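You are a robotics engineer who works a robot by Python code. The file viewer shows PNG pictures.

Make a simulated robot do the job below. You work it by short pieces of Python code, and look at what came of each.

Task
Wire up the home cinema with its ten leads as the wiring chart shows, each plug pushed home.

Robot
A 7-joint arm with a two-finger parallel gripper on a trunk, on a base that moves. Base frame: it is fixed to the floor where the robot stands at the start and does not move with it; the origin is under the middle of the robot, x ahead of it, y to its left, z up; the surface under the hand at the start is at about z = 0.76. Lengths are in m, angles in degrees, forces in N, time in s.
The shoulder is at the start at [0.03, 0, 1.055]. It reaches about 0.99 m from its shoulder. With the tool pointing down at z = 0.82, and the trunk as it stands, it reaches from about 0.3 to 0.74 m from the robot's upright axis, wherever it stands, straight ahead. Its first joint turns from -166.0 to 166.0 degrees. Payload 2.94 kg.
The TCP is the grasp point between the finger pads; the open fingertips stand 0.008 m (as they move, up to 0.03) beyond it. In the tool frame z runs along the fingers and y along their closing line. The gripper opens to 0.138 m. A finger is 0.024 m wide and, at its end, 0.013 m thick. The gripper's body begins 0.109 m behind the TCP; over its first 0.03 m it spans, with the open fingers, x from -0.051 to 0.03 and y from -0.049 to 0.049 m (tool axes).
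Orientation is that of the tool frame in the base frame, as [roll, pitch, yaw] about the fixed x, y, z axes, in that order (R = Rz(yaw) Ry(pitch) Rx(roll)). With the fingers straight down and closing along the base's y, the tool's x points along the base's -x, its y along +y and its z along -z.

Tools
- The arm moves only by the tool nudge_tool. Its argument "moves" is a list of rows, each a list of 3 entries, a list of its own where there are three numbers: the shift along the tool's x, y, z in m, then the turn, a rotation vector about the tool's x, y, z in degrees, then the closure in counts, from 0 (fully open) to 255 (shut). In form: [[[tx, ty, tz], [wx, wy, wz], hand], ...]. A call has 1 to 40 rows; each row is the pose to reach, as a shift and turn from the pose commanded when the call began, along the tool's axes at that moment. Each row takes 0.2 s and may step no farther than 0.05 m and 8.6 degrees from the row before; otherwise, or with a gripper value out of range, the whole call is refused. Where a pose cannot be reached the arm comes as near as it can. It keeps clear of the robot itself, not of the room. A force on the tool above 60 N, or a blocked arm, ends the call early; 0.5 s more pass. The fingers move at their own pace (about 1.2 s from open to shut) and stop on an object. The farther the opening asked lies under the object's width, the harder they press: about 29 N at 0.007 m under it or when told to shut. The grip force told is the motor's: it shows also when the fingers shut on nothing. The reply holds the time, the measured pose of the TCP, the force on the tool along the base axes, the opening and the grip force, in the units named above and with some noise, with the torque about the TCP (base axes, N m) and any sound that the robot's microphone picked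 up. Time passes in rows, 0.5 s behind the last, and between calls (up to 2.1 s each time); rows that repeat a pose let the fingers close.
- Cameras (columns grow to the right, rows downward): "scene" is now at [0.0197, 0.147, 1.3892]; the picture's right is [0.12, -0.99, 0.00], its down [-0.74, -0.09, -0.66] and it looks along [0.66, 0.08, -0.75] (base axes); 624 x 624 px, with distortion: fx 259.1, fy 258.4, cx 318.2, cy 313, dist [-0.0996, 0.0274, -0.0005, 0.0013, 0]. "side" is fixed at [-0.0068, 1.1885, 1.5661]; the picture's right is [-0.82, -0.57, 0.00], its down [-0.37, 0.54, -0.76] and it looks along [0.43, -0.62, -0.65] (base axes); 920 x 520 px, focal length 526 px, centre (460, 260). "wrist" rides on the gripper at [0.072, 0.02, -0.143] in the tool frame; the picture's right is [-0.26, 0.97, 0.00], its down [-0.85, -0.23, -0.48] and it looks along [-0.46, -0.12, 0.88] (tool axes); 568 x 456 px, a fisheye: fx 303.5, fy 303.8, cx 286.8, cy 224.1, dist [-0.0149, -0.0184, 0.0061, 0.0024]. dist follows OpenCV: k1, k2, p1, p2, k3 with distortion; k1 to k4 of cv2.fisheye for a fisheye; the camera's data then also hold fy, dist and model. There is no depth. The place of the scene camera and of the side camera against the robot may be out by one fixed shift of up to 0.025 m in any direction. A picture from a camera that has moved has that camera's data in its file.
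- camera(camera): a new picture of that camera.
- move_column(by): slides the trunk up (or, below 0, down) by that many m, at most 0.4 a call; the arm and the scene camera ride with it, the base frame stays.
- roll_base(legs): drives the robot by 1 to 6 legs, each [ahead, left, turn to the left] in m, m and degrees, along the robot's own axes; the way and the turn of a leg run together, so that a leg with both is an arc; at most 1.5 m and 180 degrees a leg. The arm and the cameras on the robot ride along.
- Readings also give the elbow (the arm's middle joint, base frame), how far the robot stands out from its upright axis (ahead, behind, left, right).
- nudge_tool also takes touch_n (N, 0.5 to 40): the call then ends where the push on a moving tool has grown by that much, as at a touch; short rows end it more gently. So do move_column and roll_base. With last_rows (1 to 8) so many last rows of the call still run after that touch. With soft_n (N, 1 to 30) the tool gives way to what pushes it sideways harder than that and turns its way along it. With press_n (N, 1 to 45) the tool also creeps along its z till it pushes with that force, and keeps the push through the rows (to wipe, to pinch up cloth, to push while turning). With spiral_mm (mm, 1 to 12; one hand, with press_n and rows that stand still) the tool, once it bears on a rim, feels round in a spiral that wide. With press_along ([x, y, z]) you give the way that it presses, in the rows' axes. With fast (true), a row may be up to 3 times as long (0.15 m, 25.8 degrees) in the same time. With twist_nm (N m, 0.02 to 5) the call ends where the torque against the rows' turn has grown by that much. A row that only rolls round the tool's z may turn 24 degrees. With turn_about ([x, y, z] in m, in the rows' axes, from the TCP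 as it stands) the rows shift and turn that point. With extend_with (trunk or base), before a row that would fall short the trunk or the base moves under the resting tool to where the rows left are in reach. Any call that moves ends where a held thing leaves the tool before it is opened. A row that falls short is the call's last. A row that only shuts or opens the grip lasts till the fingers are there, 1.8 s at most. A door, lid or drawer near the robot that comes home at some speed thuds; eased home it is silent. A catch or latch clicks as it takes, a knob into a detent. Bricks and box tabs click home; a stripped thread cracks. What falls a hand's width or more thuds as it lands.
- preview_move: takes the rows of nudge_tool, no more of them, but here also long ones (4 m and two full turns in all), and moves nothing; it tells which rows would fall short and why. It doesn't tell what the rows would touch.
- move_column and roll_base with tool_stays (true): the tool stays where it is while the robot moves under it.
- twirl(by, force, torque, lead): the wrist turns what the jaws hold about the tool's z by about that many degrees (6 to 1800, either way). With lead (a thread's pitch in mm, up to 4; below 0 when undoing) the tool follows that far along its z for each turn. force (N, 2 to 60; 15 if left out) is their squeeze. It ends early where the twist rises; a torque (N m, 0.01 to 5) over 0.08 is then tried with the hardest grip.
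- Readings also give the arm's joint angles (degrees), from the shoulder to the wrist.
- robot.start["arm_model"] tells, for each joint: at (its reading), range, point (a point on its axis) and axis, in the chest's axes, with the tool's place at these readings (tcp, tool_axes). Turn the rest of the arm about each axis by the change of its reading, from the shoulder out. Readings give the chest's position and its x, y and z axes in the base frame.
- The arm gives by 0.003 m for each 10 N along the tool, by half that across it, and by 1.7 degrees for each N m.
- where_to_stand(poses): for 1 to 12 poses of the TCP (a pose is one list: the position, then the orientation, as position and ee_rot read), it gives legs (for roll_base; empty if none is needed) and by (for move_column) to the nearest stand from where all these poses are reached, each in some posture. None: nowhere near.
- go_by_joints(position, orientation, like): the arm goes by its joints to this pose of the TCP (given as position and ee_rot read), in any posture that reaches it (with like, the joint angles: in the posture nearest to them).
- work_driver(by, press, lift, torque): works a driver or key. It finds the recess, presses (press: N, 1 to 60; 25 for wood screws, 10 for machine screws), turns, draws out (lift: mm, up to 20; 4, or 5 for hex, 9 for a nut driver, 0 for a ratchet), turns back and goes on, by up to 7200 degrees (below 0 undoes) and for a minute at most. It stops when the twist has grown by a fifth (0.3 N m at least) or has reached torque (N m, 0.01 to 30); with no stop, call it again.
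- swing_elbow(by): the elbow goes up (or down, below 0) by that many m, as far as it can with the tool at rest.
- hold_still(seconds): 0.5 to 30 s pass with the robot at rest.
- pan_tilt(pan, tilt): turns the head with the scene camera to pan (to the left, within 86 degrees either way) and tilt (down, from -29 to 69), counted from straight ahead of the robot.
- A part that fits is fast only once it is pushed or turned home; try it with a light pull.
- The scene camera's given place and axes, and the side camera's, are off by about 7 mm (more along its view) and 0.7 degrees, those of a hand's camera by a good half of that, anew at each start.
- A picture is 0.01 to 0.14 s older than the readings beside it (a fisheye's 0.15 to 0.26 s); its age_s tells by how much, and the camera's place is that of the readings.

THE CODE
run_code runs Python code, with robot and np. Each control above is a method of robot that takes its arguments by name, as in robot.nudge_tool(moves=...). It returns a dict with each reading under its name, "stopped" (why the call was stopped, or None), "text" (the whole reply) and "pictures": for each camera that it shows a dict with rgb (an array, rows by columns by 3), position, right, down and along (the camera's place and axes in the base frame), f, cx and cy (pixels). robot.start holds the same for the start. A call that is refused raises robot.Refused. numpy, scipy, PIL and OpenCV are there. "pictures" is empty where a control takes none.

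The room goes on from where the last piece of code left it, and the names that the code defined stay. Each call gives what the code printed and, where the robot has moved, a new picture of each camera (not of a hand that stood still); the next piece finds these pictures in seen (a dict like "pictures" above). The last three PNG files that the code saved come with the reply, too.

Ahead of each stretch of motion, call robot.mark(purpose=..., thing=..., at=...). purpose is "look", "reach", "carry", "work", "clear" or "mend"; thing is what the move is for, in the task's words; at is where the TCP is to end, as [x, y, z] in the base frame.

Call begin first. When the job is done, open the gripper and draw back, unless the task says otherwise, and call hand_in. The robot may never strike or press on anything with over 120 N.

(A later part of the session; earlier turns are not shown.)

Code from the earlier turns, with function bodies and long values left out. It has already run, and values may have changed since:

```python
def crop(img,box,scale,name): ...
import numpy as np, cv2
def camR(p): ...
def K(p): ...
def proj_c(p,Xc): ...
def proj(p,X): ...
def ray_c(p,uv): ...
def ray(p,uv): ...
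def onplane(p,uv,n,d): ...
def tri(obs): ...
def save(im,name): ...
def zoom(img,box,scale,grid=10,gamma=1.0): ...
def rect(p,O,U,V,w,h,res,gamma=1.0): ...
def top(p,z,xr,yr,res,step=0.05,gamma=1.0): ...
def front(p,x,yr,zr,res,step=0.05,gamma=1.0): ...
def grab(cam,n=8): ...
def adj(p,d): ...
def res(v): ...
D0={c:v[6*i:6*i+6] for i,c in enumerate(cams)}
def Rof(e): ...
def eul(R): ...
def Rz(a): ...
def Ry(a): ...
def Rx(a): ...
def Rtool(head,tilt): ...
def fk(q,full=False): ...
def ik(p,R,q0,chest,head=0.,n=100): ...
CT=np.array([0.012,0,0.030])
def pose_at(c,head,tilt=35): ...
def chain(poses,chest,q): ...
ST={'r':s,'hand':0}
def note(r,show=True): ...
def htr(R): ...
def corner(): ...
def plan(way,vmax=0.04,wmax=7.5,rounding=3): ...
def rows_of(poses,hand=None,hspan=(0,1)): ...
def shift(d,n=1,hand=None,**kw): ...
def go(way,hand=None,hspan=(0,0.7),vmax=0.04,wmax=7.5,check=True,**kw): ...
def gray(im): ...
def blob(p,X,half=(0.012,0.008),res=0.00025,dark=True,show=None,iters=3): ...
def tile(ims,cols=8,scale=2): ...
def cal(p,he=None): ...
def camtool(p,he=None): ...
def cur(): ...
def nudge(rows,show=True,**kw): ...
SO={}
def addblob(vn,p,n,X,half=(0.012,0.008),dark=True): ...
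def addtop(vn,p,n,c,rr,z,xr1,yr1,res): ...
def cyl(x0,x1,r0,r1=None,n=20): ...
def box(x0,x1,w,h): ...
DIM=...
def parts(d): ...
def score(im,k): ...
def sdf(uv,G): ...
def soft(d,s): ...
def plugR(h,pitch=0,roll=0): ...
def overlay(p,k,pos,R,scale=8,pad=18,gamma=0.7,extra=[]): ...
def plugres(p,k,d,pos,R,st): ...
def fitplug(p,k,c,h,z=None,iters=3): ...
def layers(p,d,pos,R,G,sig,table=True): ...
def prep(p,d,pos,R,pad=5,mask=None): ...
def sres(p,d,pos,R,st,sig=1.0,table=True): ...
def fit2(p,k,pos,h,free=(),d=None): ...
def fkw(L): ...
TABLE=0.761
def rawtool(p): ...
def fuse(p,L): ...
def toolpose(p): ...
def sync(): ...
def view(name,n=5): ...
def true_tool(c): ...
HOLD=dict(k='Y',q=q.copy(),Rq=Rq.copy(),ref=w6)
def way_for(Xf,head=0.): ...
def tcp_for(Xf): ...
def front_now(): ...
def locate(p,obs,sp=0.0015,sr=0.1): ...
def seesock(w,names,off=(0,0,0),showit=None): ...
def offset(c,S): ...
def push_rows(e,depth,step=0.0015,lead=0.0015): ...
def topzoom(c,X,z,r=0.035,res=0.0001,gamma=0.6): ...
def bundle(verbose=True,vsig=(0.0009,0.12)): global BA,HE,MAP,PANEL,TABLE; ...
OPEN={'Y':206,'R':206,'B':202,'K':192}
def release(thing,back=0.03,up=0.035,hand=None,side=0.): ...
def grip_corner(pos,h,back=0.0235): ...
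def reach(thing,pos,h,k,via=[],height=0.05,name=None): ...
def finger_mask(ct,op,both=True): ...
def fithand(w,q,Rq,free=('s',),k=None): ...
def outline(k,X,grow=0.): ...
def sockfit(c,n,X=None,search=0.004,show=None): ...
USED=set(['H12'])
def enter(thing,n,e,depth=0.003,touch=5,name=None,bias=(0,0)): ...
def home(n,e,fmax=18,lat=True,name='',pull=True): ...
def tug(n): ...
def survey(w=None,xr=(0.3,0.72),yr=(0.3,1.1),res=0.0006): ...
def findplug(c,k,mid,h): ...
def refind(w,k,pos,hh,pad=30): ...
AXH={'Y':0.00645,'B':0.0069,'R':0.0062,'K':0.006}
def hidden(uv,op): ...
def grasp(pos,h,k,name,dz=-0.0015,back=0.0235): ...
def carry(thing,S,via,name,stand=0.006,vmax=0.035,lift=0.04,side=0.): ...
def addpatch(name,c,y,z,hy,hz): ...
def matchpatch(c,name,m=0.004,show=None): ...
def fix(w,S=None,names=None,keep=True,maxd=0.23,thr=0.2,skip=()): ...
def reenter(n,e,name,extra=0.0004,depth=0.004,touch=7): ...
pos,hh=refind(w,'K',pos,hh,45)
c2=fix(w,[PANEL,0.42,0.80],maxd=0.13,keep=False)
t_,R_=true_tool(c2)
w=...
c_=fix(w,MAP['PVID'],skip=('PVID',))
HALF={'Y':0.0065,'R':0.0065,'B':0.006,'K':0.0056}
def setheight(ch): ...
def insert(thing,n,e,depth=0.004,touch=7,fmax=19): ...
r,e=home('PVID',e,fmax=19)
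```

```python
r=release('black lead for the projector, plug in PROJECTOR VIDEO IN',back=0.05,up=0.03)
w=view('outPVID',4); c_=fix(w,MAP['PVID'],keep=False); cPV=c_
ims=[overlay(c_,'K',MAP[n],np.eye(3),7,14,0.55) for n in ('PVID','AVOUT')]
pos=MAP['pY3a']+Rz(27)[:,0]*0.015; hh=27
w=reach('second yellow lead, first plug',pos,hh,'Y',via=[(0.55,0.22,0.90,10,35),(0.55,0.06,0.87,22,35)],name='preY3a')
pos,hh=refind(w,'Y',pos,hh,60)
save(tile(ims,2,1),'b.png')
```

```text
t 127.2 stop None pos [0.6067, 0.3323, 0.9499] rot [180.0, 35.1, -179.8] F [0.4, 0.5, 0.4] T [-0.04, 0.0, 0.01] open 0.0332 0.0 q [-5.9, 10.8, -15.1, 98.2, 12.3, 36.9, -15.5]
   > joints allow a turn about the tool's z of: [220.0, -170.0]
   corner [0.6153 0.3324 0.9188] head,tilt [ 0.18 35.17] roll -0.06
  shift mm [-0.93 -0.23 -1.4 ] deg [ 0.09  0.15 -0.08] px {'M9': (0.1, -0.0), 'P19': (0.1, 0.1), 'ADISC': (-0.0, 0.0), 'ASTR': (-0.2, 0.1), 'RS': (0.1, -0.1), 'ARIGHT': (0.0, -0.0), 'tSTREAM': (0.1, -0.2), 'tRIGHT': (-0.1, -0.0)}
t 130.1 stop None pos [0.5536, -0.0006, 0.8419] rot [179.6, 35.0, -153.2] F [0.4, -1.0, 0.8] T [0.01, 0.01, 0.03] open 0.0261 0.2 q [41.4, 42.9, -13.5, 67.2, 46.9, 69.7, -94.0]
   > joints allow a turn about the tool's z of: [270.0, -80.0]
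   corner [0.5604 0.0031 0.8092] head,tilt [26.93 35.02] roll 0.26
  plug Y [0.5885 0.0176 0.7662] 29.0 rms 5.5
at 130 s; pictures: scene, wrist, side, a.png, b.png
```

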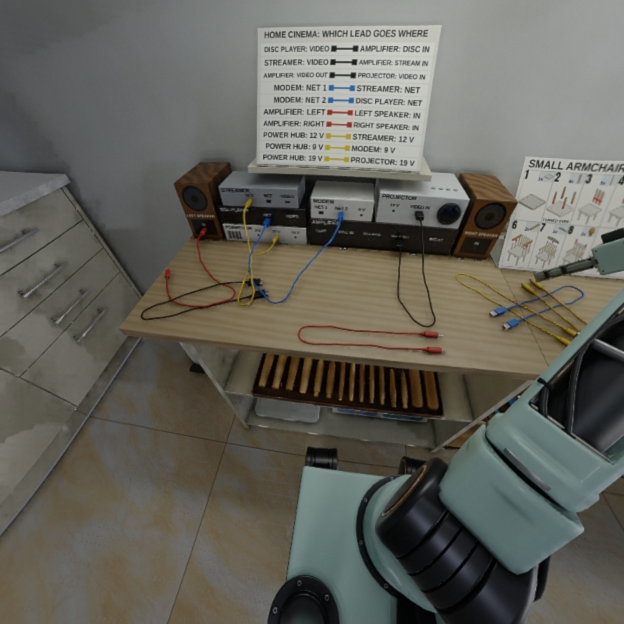

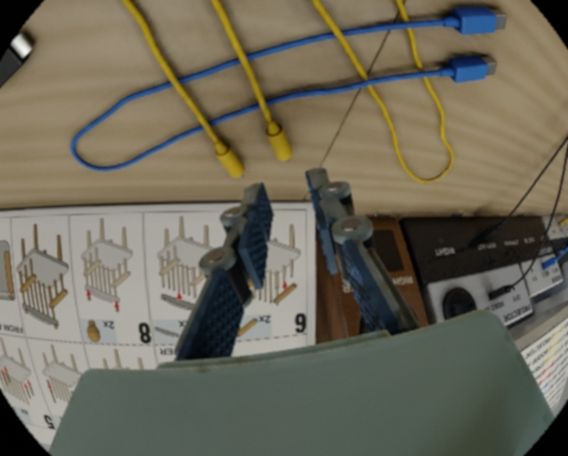

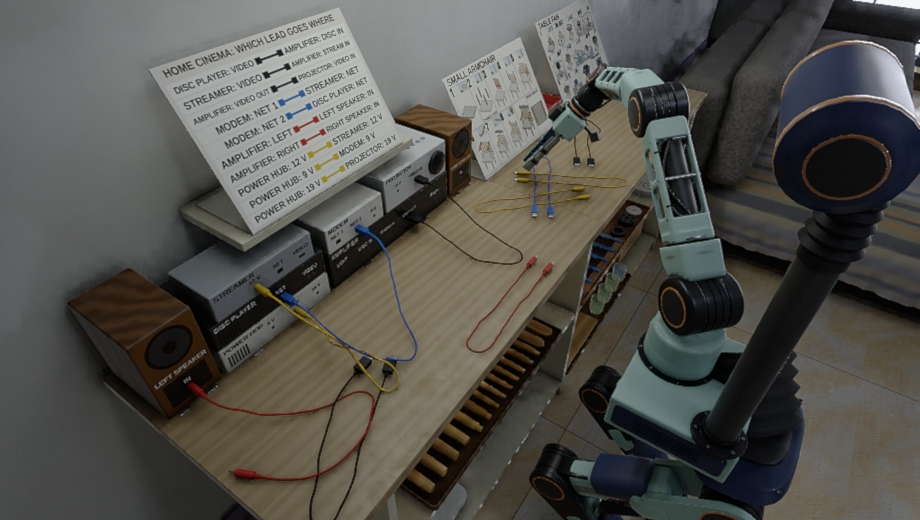

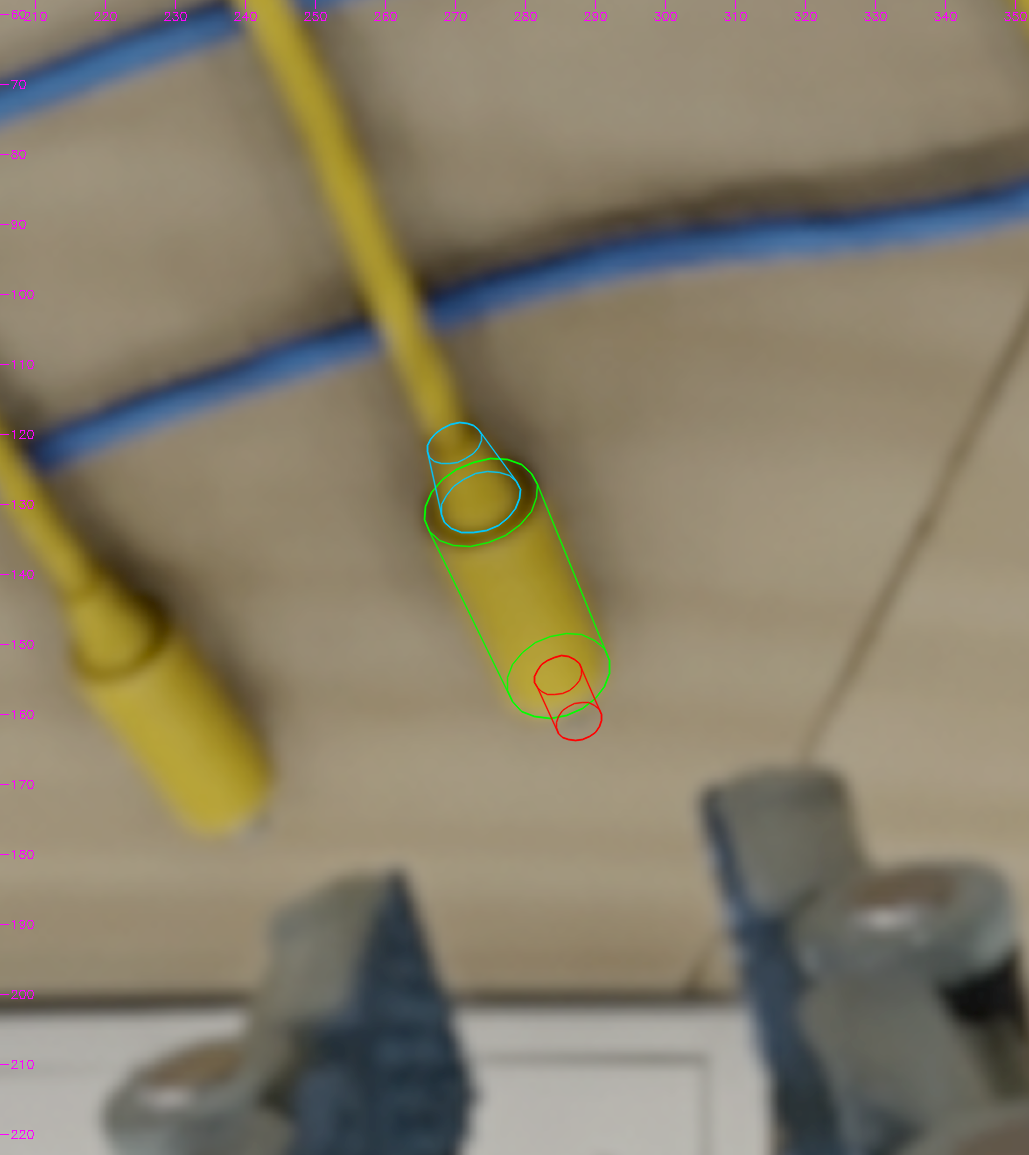

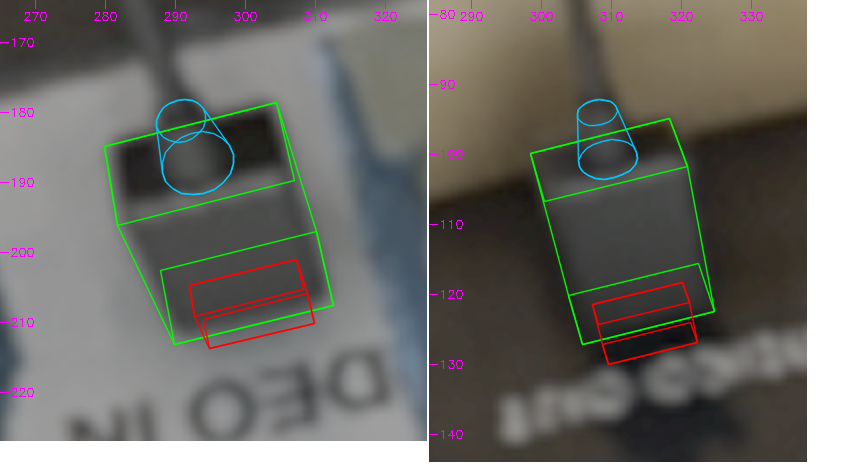

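```python
def grasp2(pos,h,k,name,dz=-0.0026,back=0.0235):
    AXH[k]=HALF[k]+0.0012
    w=grasp(pos,h,k,name,dz,back); fz=ST['r']['force'][2]
    setheight(-0.0013 if fz>2 else (-0.0010 if fz>1 else -0.0006))
    return w
w=grasp2(pos,28,'Y','gripY3a')
w=carry('second yellow lead, plug for PROJECTOR 19 V',MAP['P19'],[(0.53,0.10,0.88,20,35),(0.54,0.36,0.905,2,35)],'preP19',lift=0.06)
c_=fix(w,MAP['P19'],skip=('P19',)); e=offset(c_,MAP['P19']); print(proj(c_,MAP['P19']))
```

```text
t 132.0 stop None pos [0.5606, 0.0035, 0.7895] rot [-179.9, 35.0, -152.2] F [-0.8, 1.2, 2.7] T [0.08, -0.03, -0.01] open 0.0126 28.6 q [40.4, 46.2, -13.6, 70.1, 49.6, 65.1, -98.9]
   > joints allow a turn about the tool's z of: [280.0, -80.0]
   corner [0.5676 0.0076 0.7584] head,tilt [27.75 35.05] roll -0.11
  in hand {'s': np.float64(-2.35)} rms 11.7
  corner is 21.2 mm behind the front
  axis height 7.7 -> 7.8
t 136.3 stop None pos [0.65, 0.3998, 0.9162] rot [-180.0, 35.1, -179.8] F [0.0, 0.1, -0.7] T [0.0, 0.02, 0.0] open 0.0126 28.9 q [-4.5, 18.0, -4.0, 93.9, 1.3, 33.1, 0.3]
   > joints allow a turn about the tool's z of: [210.0, -220.0]
   corner [0.6572 0.4003 0.8844] head,tilt [ 0.32 35.09] roll 0.05
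  nose-socket mm [-5.89  0.39 -2.47] plug roll,pitch(down+),yaw [ 0.16 -0.04  0.32]
  shift mm [-1.42 -1.   -0.34] deg [-0.    0.05 -0.11] px {'M9': (-0.0, 0.1), 'MN1': (0.1, -0.0), 'ADISC': (-0.1, 0.1), 'ASTR': (-0.0, -0.0), 'ALEFT': (-0.1, 0.0), 'tSTREAM': (0.0, -0.2)}
  nose-socket mm [-7.44 -0.95 -2.97] plug roll,pitch(down+),yaw [0.16 0.02 0.21]
[299.1187 216.6153]
at 136 s; pictures: scene, wrist, side, f.png, g.png
```

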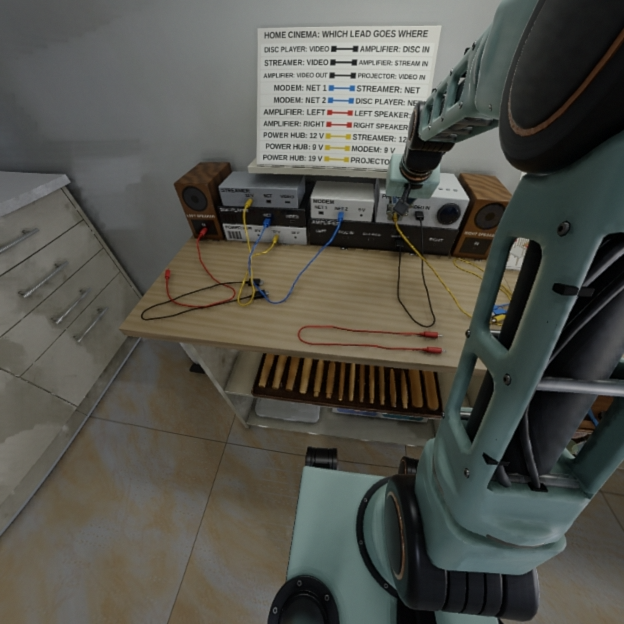

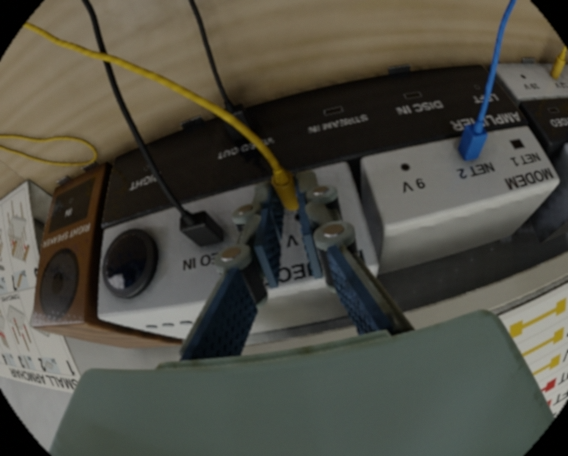

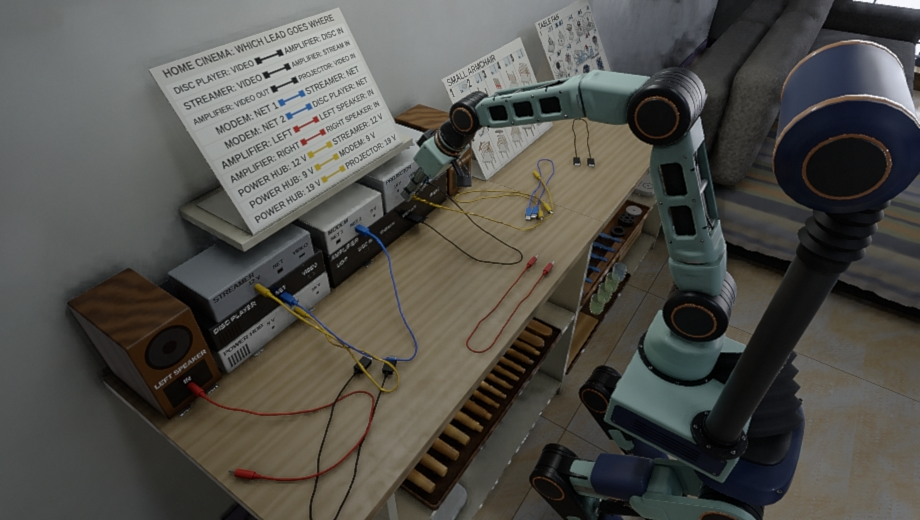

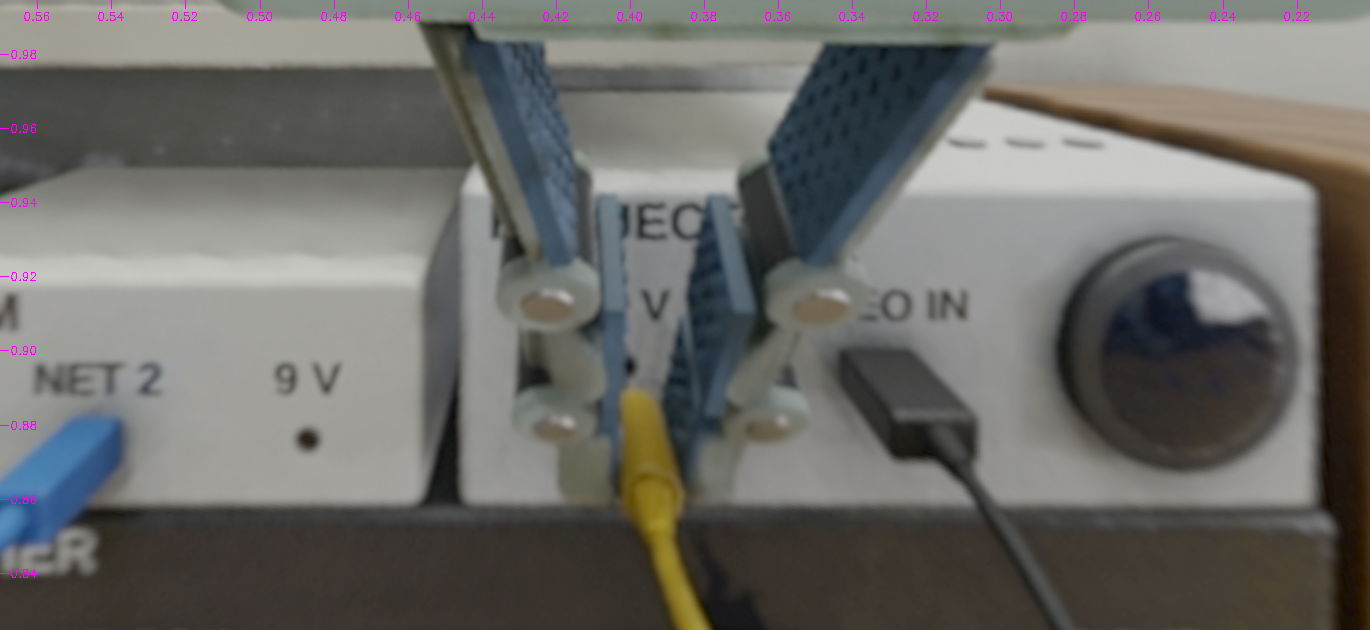

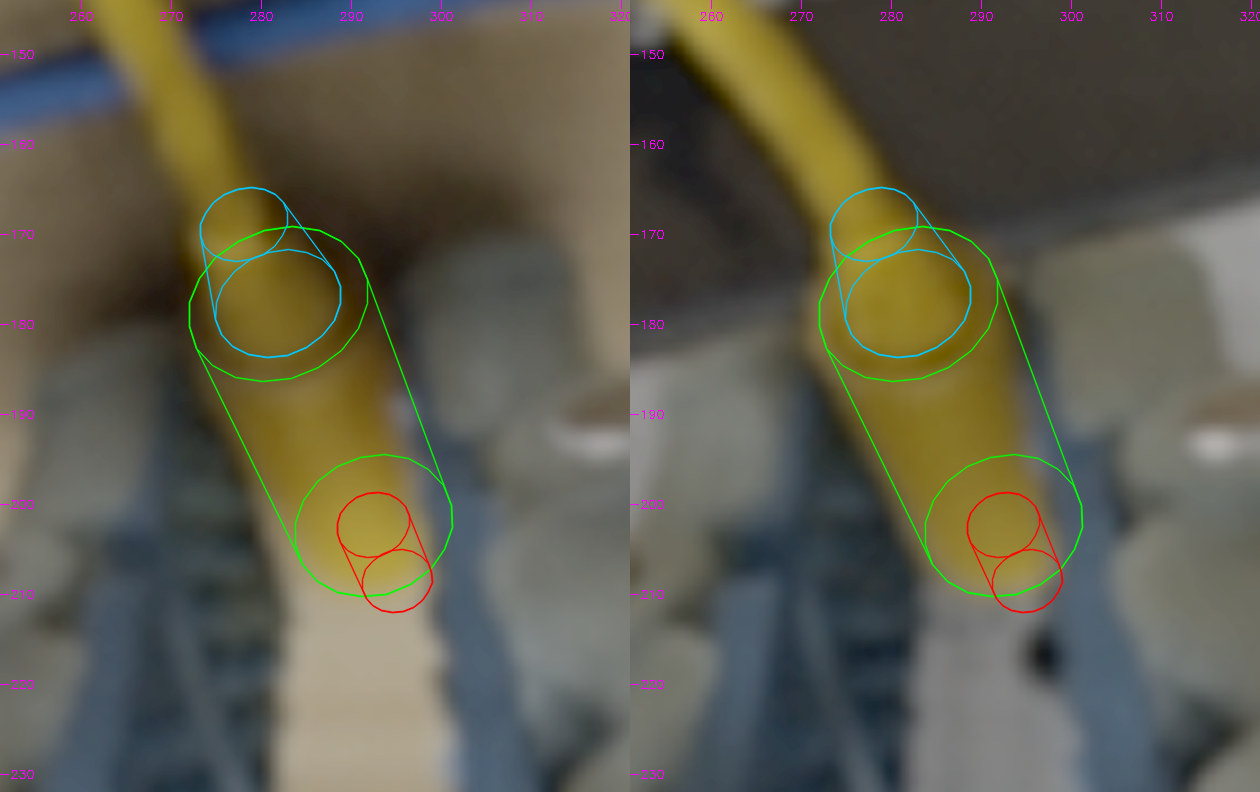

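```python
print(e)
r,e=insert('push the yellow plug home in PROJECTOR 19 V','P19',e)
print(USED)
```

```text
[-0.0074 -0.001  -0.003 ]
  shift mm [-1.62 -0.51 -1.06] deg [-0.01  0.04 -0.07] px {'M9': (0.0, 0.0), 'MN1': (0.1, -0.0), 'ADISC': (-0.1, 0.1), 'ASTR': (-0.0, 0.0), 'ALEFT': (0.0, 0.0), 'tSTREAM': (0.0, -0.3)}
  nose-socket mm [-5.39  0.44 -0.01] plug roll,pitch(down+),yaw [0.16 0.04 0.24]
t 138.8 stop None pos [0.6602, 0.4003, 0.9186] rot [-180.0, 34.8, -179.7] F [-3.5, -0.7, -1.0] T [-0.03, 0.06, 0.0] open 0.0126 28.4 q [-4.5, 19.6, -4.0, 90.9, 1.3, 34.8, 0.4]
   > joints allow a turn about the tool's z of: [210.0, -210.0]
   corner [0.6673 0.4008 0.8877] head,tilt [ 0.29 34.77] roll 0.03
  shift mm [-1.95 -0.92 -0.36] deg [ 0.01 -0.04 -0.07] px {'M9': (-0.0, -0.0), 'MN1': (0.1, -0.1), 'ADISC': (-0.1, 0.2), 'ASTR': (-0.0, 0.1), 'ALEFT': (-0.0, 0.1), 'tSTREAM': (-0.0, -0.3)}
  nose-socket mm [ 2.34 -0.25  0.45] plug roll,pitch(down+),yaw [0.15 0.25 0.22]
t 140.5 stop None pos [0.6659, 0.4007, 0.9196] rot [179.9, 34.2, -179.7] F [-18.4, -0.1, 1.6] T [0.06, 0.37, -0.03] open 0.0126 28.5 q [-4.2, 21.4, -3.8, 88.1, 1.5, 36.6, 0.1]
   > joints allow a turn about the tool's z of: [210.0, -210.0]
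   > heard: snap
   corner [0.674  0.4006 0.8879] head,tilt [ 0.4  34.05] roll 0.01
  shift mm [-0.94 -0.56 -0.39] deg [ 0.03 -0.   -0.09] px {'M9': (-0.0, 0.0), 'MN1': (0.1, -0.0), 'ADISC': (-0.2, 0.2), 'ASTR': (-0.0, 0.0), 'ALEFT': (-0.0, 0.0), 'tSTREAM': (0.0, -0.3)}
  nose-socket mm [10.08 -0.06  0.1 ] plug roll,pitch(down+),yaw [0.15 1.   0.31]
t 141.4 stop None pos [0.6671, 0.4, 0.9184] rot [180.0, 35.3, -179.7] F [5.8, 0.0, -2.8] T [0.03, -0.11, 0.04] open 0.0126 29.8 q [-4.3, 20.3, -3.9, 90.2, 1.4, 34.2, 0.2]
   > joints allow a turn about the tool's z of: [210.0, -210.0]
   corner [0.6748 0.4002 0.8863] head,tilt [ 0.35 35.29] roll 0.01
  shift mm [-1.27 -0.06  0.82] deg [ 0.02  0.22 -0.11] px {'M9': (0.0, 0.2), 'MN1': (0.1, 0.1), 'ADISC': (-0.1, 0.1), 'ASTR': (-0.1, -0.1), 'ALEFT': (-0.2, -0.1), 'tSTREAM': (0.2, -0.3)}
  nose-socket mm [ 9.95 -0.   -0.29] plug roll,pitch(down+),yaw [ 0.15 -0.02  0.24]
{'DNET', 'P19', 'H12', 'AVOUT', 'MN2', 'S12', 'PVID', 'LS'}
at 141 s; pictures: scene, wrist, side, g.png
```

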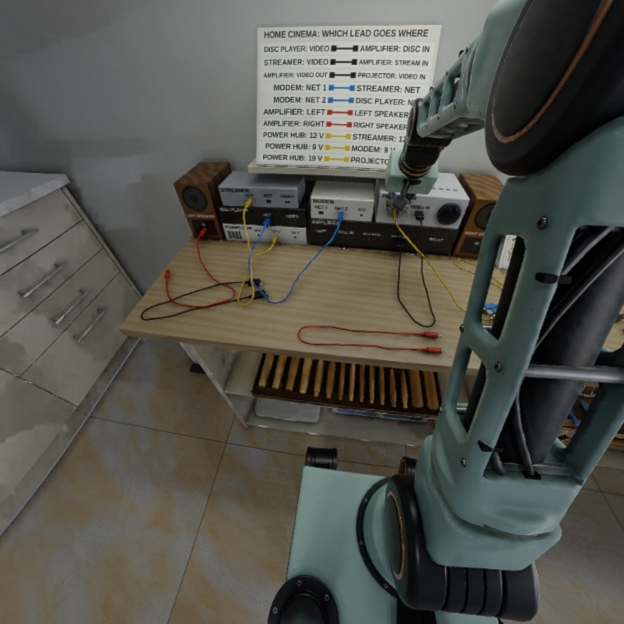

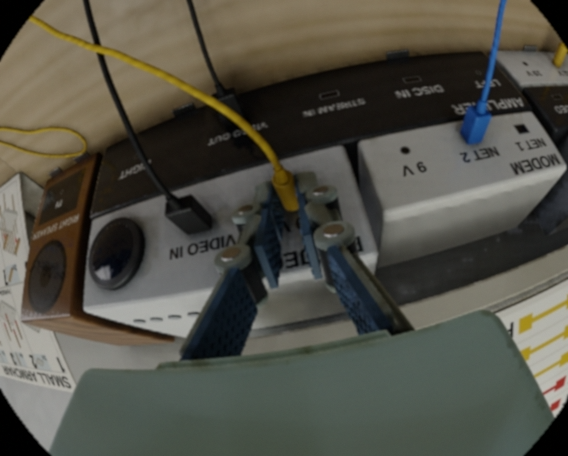

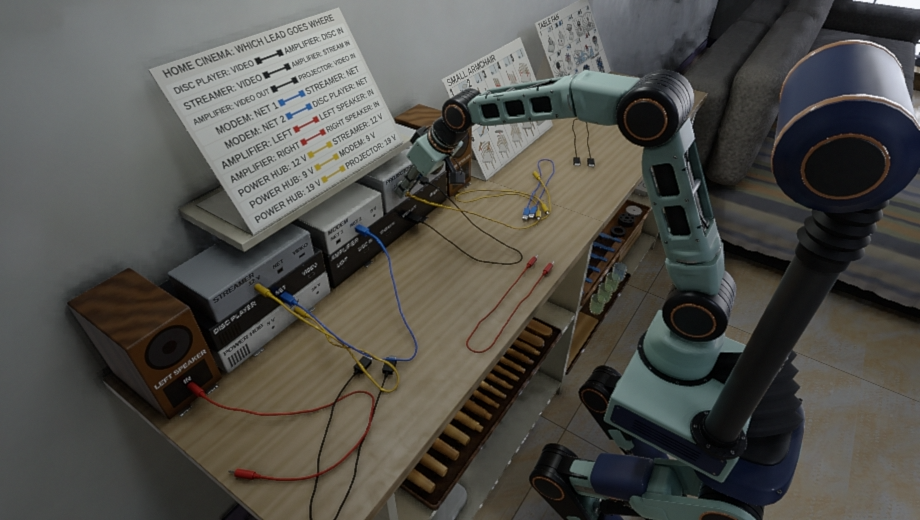

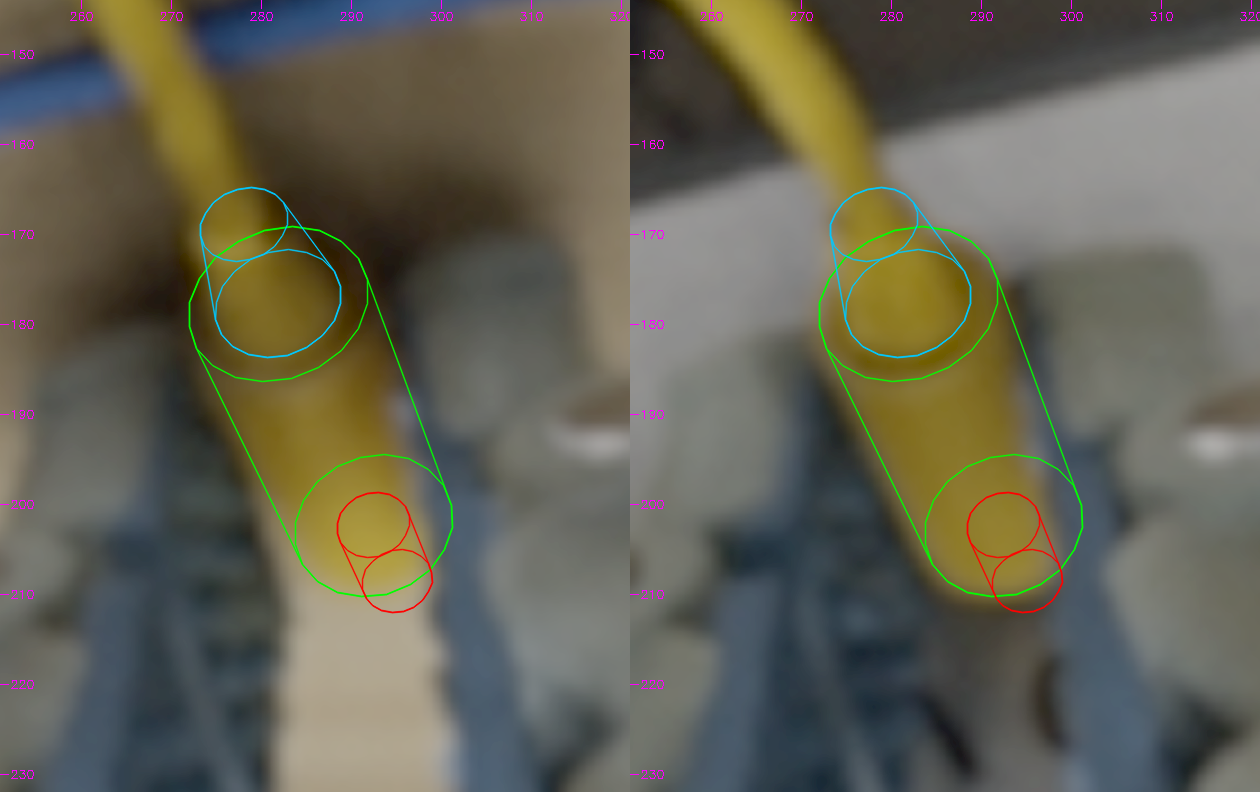

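```python
import inspect
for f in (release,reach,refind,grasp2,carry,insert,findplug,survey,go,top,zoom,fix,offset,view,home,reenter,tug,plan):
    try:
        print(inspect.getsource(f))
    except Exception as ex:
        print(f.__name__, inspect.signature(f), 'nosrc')
sd=adj(grab('side',3),D0['side'])
im=top(sd,TABLE+0.004,(0.3,0.72),(-0.3,0.45),0.0006,0.05,0.7); save(im,'a.png')
save(zoom(sd,430,140,620,240,6) if False else im,'a.png')
```

```text
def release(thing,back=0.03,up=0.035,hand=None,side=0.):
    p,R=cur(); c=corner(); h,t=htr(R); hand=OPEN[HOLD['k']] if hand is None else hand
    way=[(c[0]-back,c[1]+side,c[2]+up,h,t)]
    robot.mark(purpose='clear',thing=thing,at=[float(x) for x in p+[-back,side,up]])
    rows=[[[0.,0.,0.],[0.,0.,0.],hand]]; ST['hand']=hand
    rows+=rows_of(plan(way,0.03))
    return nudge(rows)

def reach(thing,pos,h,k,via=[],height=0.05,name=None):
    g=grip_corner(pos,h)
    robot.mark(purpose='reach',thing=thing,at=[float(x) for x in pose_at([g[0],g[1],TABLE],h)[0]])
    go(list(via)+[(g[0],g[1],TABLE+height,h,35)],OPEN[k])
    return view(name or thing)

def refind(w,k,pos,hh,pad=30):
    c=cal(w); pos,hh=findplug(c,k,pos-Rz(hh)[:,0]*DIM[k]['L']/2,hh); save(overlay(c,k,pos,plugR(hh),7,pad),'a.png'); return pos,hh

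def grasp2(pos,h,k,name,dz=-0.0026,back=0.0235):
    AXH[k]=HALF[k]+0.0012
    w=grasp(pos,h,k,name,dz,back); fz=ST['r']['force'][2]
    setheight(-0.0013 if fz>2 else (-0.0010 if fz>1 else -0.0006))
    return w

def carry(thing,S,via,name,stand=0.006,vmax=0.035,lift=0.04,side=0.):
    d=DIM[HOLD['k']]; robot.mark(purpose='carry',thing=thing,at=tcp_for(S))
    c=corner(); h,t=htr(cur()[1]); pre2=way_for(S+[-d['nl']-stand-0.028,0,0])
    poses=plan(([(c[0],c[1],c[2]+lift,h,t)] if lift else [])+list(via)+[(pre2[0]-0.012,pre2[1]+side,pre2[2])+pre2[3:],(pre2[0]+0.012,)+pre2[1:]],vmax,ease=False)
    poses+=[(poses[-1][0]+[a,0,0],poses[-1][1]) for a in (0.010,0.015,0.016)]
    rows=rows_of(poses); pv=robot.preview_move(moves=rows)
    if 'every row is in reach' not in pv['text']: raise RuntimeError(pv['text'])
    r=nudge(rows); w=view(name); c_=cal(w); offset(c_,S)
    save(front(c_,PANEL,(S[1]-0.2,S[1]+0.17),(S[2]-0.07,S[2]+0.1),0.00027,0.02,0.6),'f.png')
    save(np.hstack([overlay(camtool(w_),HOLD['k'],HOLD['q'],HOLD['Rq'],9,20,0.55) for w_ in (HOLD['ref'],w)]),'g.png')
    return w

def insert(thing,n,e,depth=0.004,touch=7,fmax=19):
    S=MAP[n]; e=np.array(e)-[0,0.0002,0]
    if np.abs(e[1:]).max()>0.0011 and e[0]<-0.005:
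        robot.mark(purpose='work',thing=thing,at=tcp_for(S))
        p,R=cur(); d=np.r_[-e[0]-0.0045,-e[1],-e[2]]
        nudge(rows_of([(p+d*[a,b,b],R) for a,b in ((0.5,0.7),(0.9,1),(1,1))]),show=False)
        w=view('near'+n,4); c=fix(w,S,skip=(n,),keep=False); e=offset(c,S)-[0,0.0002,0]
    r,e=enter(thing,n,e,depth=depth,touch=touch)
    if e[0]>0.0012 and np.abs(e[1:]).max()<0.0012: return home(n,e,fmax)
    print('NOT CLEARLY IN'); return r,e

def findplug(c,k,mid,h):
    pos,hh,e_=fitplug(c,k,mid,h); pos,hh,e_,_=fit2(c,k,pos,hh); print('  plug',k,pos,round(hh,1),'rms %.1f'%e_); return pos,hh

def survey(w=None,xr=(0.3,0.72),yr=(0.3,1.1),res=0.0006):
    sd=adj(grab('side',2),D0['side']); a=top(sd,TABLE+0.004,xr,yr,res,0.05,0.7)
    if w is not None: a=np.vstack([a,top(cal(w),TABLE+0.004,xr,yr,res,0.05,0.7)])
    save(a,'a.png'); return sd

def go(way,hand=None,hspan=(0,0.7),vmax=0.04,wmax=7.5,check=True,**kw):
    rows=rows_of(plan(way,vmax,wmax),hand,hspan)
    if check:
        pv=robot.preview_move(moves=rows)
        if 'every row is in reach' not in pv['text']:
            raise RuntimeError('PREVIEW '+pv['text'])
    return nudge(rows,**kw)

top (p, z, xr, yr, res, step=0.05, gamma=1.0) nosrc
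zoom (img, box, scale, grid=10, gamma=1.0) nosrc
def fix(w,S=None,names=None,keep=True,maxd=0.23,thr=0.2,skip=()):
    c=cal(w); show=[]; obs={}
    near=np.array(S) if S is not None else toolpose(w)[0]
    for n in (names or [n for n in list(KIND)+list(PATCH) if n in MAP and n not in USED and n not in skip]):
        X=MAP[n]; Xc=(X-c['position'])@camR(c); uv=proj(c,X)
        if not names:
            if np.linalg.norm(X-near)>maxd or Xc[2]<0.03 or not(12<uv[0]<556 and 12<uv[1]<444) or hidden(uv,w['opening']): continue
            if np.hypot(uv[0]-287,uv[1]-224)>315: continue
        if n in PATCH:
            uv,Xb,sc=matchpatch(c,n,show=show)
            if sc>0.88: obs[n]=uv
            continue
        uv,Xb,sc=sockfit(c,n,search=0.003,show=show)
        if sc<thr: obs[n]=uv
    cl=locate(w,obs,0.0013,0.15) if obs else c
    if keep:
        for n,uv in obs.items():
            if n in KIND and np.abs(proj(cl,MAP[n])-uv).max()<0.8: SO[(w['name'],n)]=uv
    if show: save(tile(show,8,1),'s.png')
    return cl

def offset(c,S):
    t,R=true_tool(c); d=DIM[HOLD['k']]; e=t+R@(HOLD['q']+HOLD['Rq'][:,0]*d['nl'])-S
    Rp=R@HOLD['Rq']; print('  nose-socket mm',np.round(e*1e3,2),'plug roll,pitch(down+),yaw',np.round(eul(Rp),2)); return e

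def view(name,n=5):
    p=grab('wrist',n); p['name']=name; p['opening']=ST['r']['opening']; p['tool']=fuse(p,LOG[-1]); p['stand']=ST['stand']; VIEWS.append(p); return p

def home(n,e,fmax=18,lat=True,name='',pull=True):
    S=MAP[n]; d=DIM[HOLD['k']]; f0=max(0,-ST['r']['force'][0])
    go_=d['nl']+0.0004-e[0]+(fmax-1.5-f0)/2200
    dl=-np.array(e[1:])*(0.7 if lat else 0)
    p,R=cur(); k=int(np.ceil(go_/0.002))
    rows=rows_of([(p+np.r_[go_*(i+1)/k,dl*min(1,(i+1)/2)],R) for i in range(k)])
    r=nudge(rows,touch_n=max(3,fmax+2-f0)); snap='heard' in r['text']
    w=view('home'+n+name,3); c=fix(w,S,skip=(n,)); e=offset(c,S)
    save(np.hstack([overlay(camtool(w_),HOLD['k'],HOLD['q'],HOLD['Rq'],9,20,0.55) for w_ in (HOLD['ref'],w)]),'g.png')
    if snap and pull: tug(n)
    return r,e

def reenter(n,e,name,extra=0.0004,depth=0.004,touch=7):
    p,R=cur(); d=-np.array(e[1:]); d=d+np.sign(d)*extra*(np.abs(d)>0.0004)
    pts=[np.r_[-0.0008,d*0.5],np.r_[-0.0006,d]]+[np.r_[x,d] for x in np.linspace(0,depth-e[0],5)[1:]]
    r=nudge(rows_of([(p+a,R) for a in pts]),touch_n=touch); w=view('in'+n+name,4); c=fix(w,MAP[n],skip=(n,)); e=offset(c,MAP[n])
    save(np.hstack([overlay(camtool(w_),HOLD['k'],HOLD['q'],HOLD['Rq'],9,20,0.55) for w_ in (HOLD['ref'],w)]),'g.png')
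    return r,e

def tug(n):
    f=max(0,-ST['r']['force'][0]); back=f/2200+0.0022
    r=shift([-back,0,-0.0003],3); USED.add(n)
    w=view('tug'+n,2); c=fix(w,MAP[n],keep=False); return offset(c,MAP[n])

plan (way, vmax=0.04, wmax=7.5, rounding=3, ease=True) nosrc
at 141 s; pictures: a.png
```

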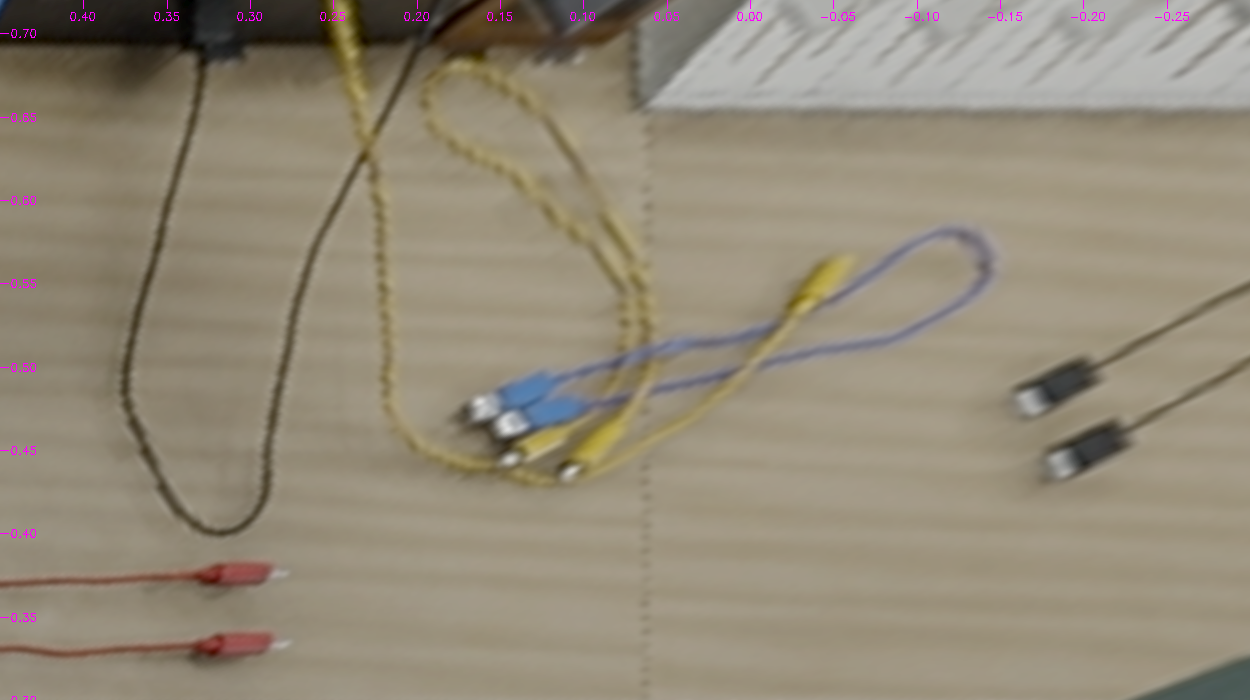

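```python
save(zoom(sd['rgb'],(430,145,570,245),9,10,0.7),'a.png')
sc=grab('scene',3); save(zoom(sc['rgb'],(430,240,550,350),8,10,0.7),'b.png')
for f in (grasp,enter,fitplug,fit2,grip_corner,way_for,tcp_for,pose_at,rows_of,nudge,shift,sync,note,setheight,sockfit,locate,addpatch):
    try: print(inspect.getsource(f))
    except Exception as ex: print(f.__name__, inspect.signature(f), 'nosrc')
print(DIM,OPEN,HALF,AXH)
```

```text
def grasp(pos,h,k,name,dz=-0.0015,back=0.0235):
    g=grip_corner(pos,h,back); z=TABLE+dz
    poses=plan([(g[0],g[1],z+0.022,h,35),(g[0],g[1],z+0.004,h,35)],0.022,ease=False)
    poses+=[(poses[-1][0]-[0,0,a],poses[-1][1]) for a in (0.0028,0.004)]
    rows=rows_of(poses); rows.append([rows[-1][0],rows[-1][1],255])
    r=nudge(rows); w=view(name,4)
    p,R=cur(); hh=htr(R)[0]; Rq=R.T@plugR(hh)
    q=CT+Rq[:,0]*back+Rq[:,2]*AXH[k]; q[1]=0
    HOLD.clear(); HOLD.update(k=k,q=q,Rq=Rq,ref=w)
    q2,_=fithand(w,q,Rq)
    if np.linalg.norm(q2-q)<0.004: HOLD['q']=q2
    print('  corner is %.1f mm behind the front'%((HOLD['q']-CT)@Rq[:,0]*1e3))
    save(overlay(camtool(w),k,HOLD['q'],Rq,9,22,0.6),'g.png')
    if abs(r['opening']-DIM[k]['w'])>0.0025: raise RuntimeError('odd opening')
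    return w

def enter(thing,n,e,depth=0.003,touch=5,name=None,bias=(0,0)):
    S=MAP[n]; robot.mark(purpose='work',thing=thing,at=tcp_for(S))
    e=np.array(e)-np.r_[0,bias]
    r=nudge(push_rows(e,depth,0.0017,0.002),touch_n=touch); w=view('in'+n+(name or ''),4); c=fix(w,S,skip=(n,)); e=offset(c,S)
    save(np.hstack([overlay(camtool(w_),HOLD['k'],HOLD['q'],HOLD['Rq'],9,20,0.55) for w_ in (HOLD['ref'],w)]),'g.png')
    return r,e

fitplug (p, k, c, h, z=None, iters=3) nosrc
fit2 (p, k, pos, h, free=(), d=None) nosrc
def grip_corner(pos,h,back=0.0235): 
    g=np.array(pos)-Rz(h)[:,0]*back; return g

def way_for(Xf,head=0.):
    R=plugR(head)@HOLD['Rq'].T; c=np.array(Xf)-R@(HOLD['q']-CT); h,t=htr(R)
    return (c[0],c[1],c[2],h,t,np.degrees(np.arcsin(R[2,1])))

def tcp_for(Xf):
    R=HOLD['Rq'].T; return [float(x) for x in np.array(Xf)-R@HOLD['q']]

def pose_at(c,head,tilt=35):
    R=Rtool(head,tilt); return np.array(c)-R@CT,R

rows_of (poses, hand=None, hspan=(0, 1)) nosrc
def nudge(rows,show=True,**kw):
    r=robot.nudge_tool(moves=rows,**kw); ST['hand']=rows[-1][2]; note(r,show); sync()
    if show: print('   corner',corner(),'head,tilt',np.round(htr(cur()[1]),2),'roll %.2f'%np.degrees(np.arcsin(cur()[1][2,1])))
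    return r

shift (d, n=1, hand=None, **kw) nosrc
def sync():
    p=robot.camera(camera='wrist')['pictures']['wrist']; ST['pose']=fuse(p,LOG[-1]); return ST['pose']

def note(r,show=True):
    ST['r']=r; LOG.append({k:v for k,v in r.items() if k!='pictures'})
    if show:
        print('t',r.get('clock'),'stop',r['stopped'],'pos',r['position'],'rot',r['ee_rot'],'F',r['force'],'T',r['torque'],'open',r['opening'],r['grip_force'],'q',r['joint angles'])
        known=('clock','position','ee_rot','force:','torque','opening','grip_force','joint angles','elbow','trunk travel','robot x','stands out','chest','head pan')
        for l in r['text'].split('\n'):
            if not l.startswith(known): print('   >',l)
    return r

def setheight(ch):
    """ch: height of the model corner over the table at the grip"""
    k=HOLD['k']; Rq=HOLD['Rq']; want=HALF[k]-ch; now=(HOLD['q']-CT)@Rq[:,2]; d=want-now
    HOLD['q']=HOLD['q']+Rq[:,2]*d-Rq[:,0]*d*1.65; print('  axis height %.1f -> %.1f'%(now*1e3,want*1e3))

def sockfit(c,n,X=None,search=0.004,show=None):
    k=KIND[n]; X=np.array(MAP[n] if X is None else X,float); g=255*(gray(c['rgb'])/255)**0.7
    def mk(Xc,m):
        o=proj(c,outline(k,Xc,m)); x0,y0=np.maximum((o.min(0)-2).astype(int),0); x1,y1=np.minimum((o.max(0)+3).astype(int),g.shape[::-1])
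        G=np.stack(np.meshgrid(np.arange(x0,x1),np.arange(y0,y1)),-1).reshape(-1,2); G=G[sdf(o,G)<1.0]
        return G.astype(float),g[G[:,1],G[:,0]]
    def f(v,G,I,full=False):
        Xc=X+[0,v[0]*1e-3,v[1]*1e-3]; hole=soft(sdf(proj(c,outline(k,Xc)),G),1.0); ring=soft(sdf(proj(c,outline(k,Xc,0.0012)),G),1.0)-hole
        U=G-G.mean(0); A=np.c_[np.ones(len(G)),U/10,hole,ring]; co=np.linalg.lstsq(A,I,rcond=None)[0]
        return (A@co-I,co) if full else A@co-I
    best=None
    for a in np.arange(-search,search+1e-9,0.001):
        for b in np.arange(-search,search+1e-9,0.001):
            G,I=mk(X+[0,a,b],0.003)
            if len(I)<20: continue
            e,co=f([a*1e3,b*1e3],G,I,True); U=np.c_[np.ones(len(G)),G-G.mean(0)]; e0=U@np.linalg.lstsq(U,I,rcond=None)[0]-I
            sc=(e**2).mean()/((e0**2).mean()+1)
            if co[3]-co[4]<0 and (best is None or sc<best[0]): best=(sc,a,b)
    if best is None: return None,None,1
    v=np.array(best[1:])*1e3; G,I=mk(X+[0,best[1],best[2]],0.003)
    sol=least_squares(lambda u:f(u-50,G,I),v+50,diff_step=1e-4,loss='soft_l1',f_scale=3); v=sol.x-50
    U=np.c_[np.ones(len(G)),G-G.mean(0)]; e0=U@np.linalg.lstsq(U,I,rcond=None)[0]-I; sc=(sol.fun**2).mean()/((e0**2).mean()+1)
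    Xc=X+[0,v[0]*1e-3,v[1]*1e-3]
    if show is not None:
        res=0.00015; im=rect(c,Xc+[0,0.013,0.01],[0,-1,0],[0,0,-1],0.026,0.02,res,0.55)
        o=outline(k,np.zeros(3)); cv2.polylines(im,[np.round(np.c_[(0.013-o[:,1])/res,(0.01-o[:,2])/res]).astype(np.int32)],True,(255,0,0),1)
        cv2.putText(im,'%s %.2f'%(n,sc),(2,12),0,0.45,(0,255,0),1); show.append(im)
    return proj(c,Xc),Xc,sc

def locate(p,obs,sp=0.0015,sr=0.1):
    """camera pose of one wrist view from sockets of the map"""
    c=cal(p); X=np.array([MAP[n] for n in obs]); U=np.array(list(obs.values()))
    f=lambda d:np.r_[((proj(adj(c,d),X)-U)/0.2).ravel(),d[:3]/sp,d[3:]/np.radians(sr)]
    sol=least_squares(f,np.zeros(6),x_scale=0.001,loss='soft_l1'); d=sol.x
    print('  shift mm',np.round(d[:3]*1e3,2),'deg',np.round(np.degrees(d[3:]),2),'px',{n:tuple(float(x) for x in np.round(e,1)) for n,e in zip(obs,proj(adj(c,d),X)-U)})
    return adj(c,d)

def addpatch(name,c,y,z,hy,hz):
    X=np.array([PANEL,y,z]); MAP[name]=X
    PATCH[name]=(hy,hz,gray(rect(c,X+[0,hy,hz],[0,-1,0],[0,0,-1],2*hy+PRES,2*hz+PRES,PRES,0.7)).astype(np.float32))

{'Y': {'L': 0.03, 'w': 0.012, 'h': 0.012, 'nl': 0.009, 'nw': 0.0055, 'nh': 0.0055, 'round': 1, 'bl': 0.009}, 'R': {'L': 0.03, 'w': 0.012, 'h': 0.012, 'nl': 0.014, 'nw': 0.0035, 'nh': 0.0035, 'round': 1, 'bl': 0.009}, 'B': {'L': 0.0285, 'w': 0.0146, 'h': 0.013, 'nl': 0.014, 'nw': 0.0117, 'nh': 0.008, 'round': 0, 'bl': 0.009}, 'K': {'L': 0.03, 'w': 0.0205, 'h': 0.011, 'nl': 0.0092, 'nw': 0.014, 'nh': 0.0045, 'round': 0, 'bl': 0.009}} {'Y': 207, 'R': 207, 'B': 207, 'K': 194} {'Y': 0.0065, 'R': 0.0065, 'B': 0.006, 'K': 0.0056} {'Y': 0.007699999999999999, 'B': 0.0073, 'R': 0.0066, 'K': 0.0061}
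at 141 s; pictures: a.png, b.png
```

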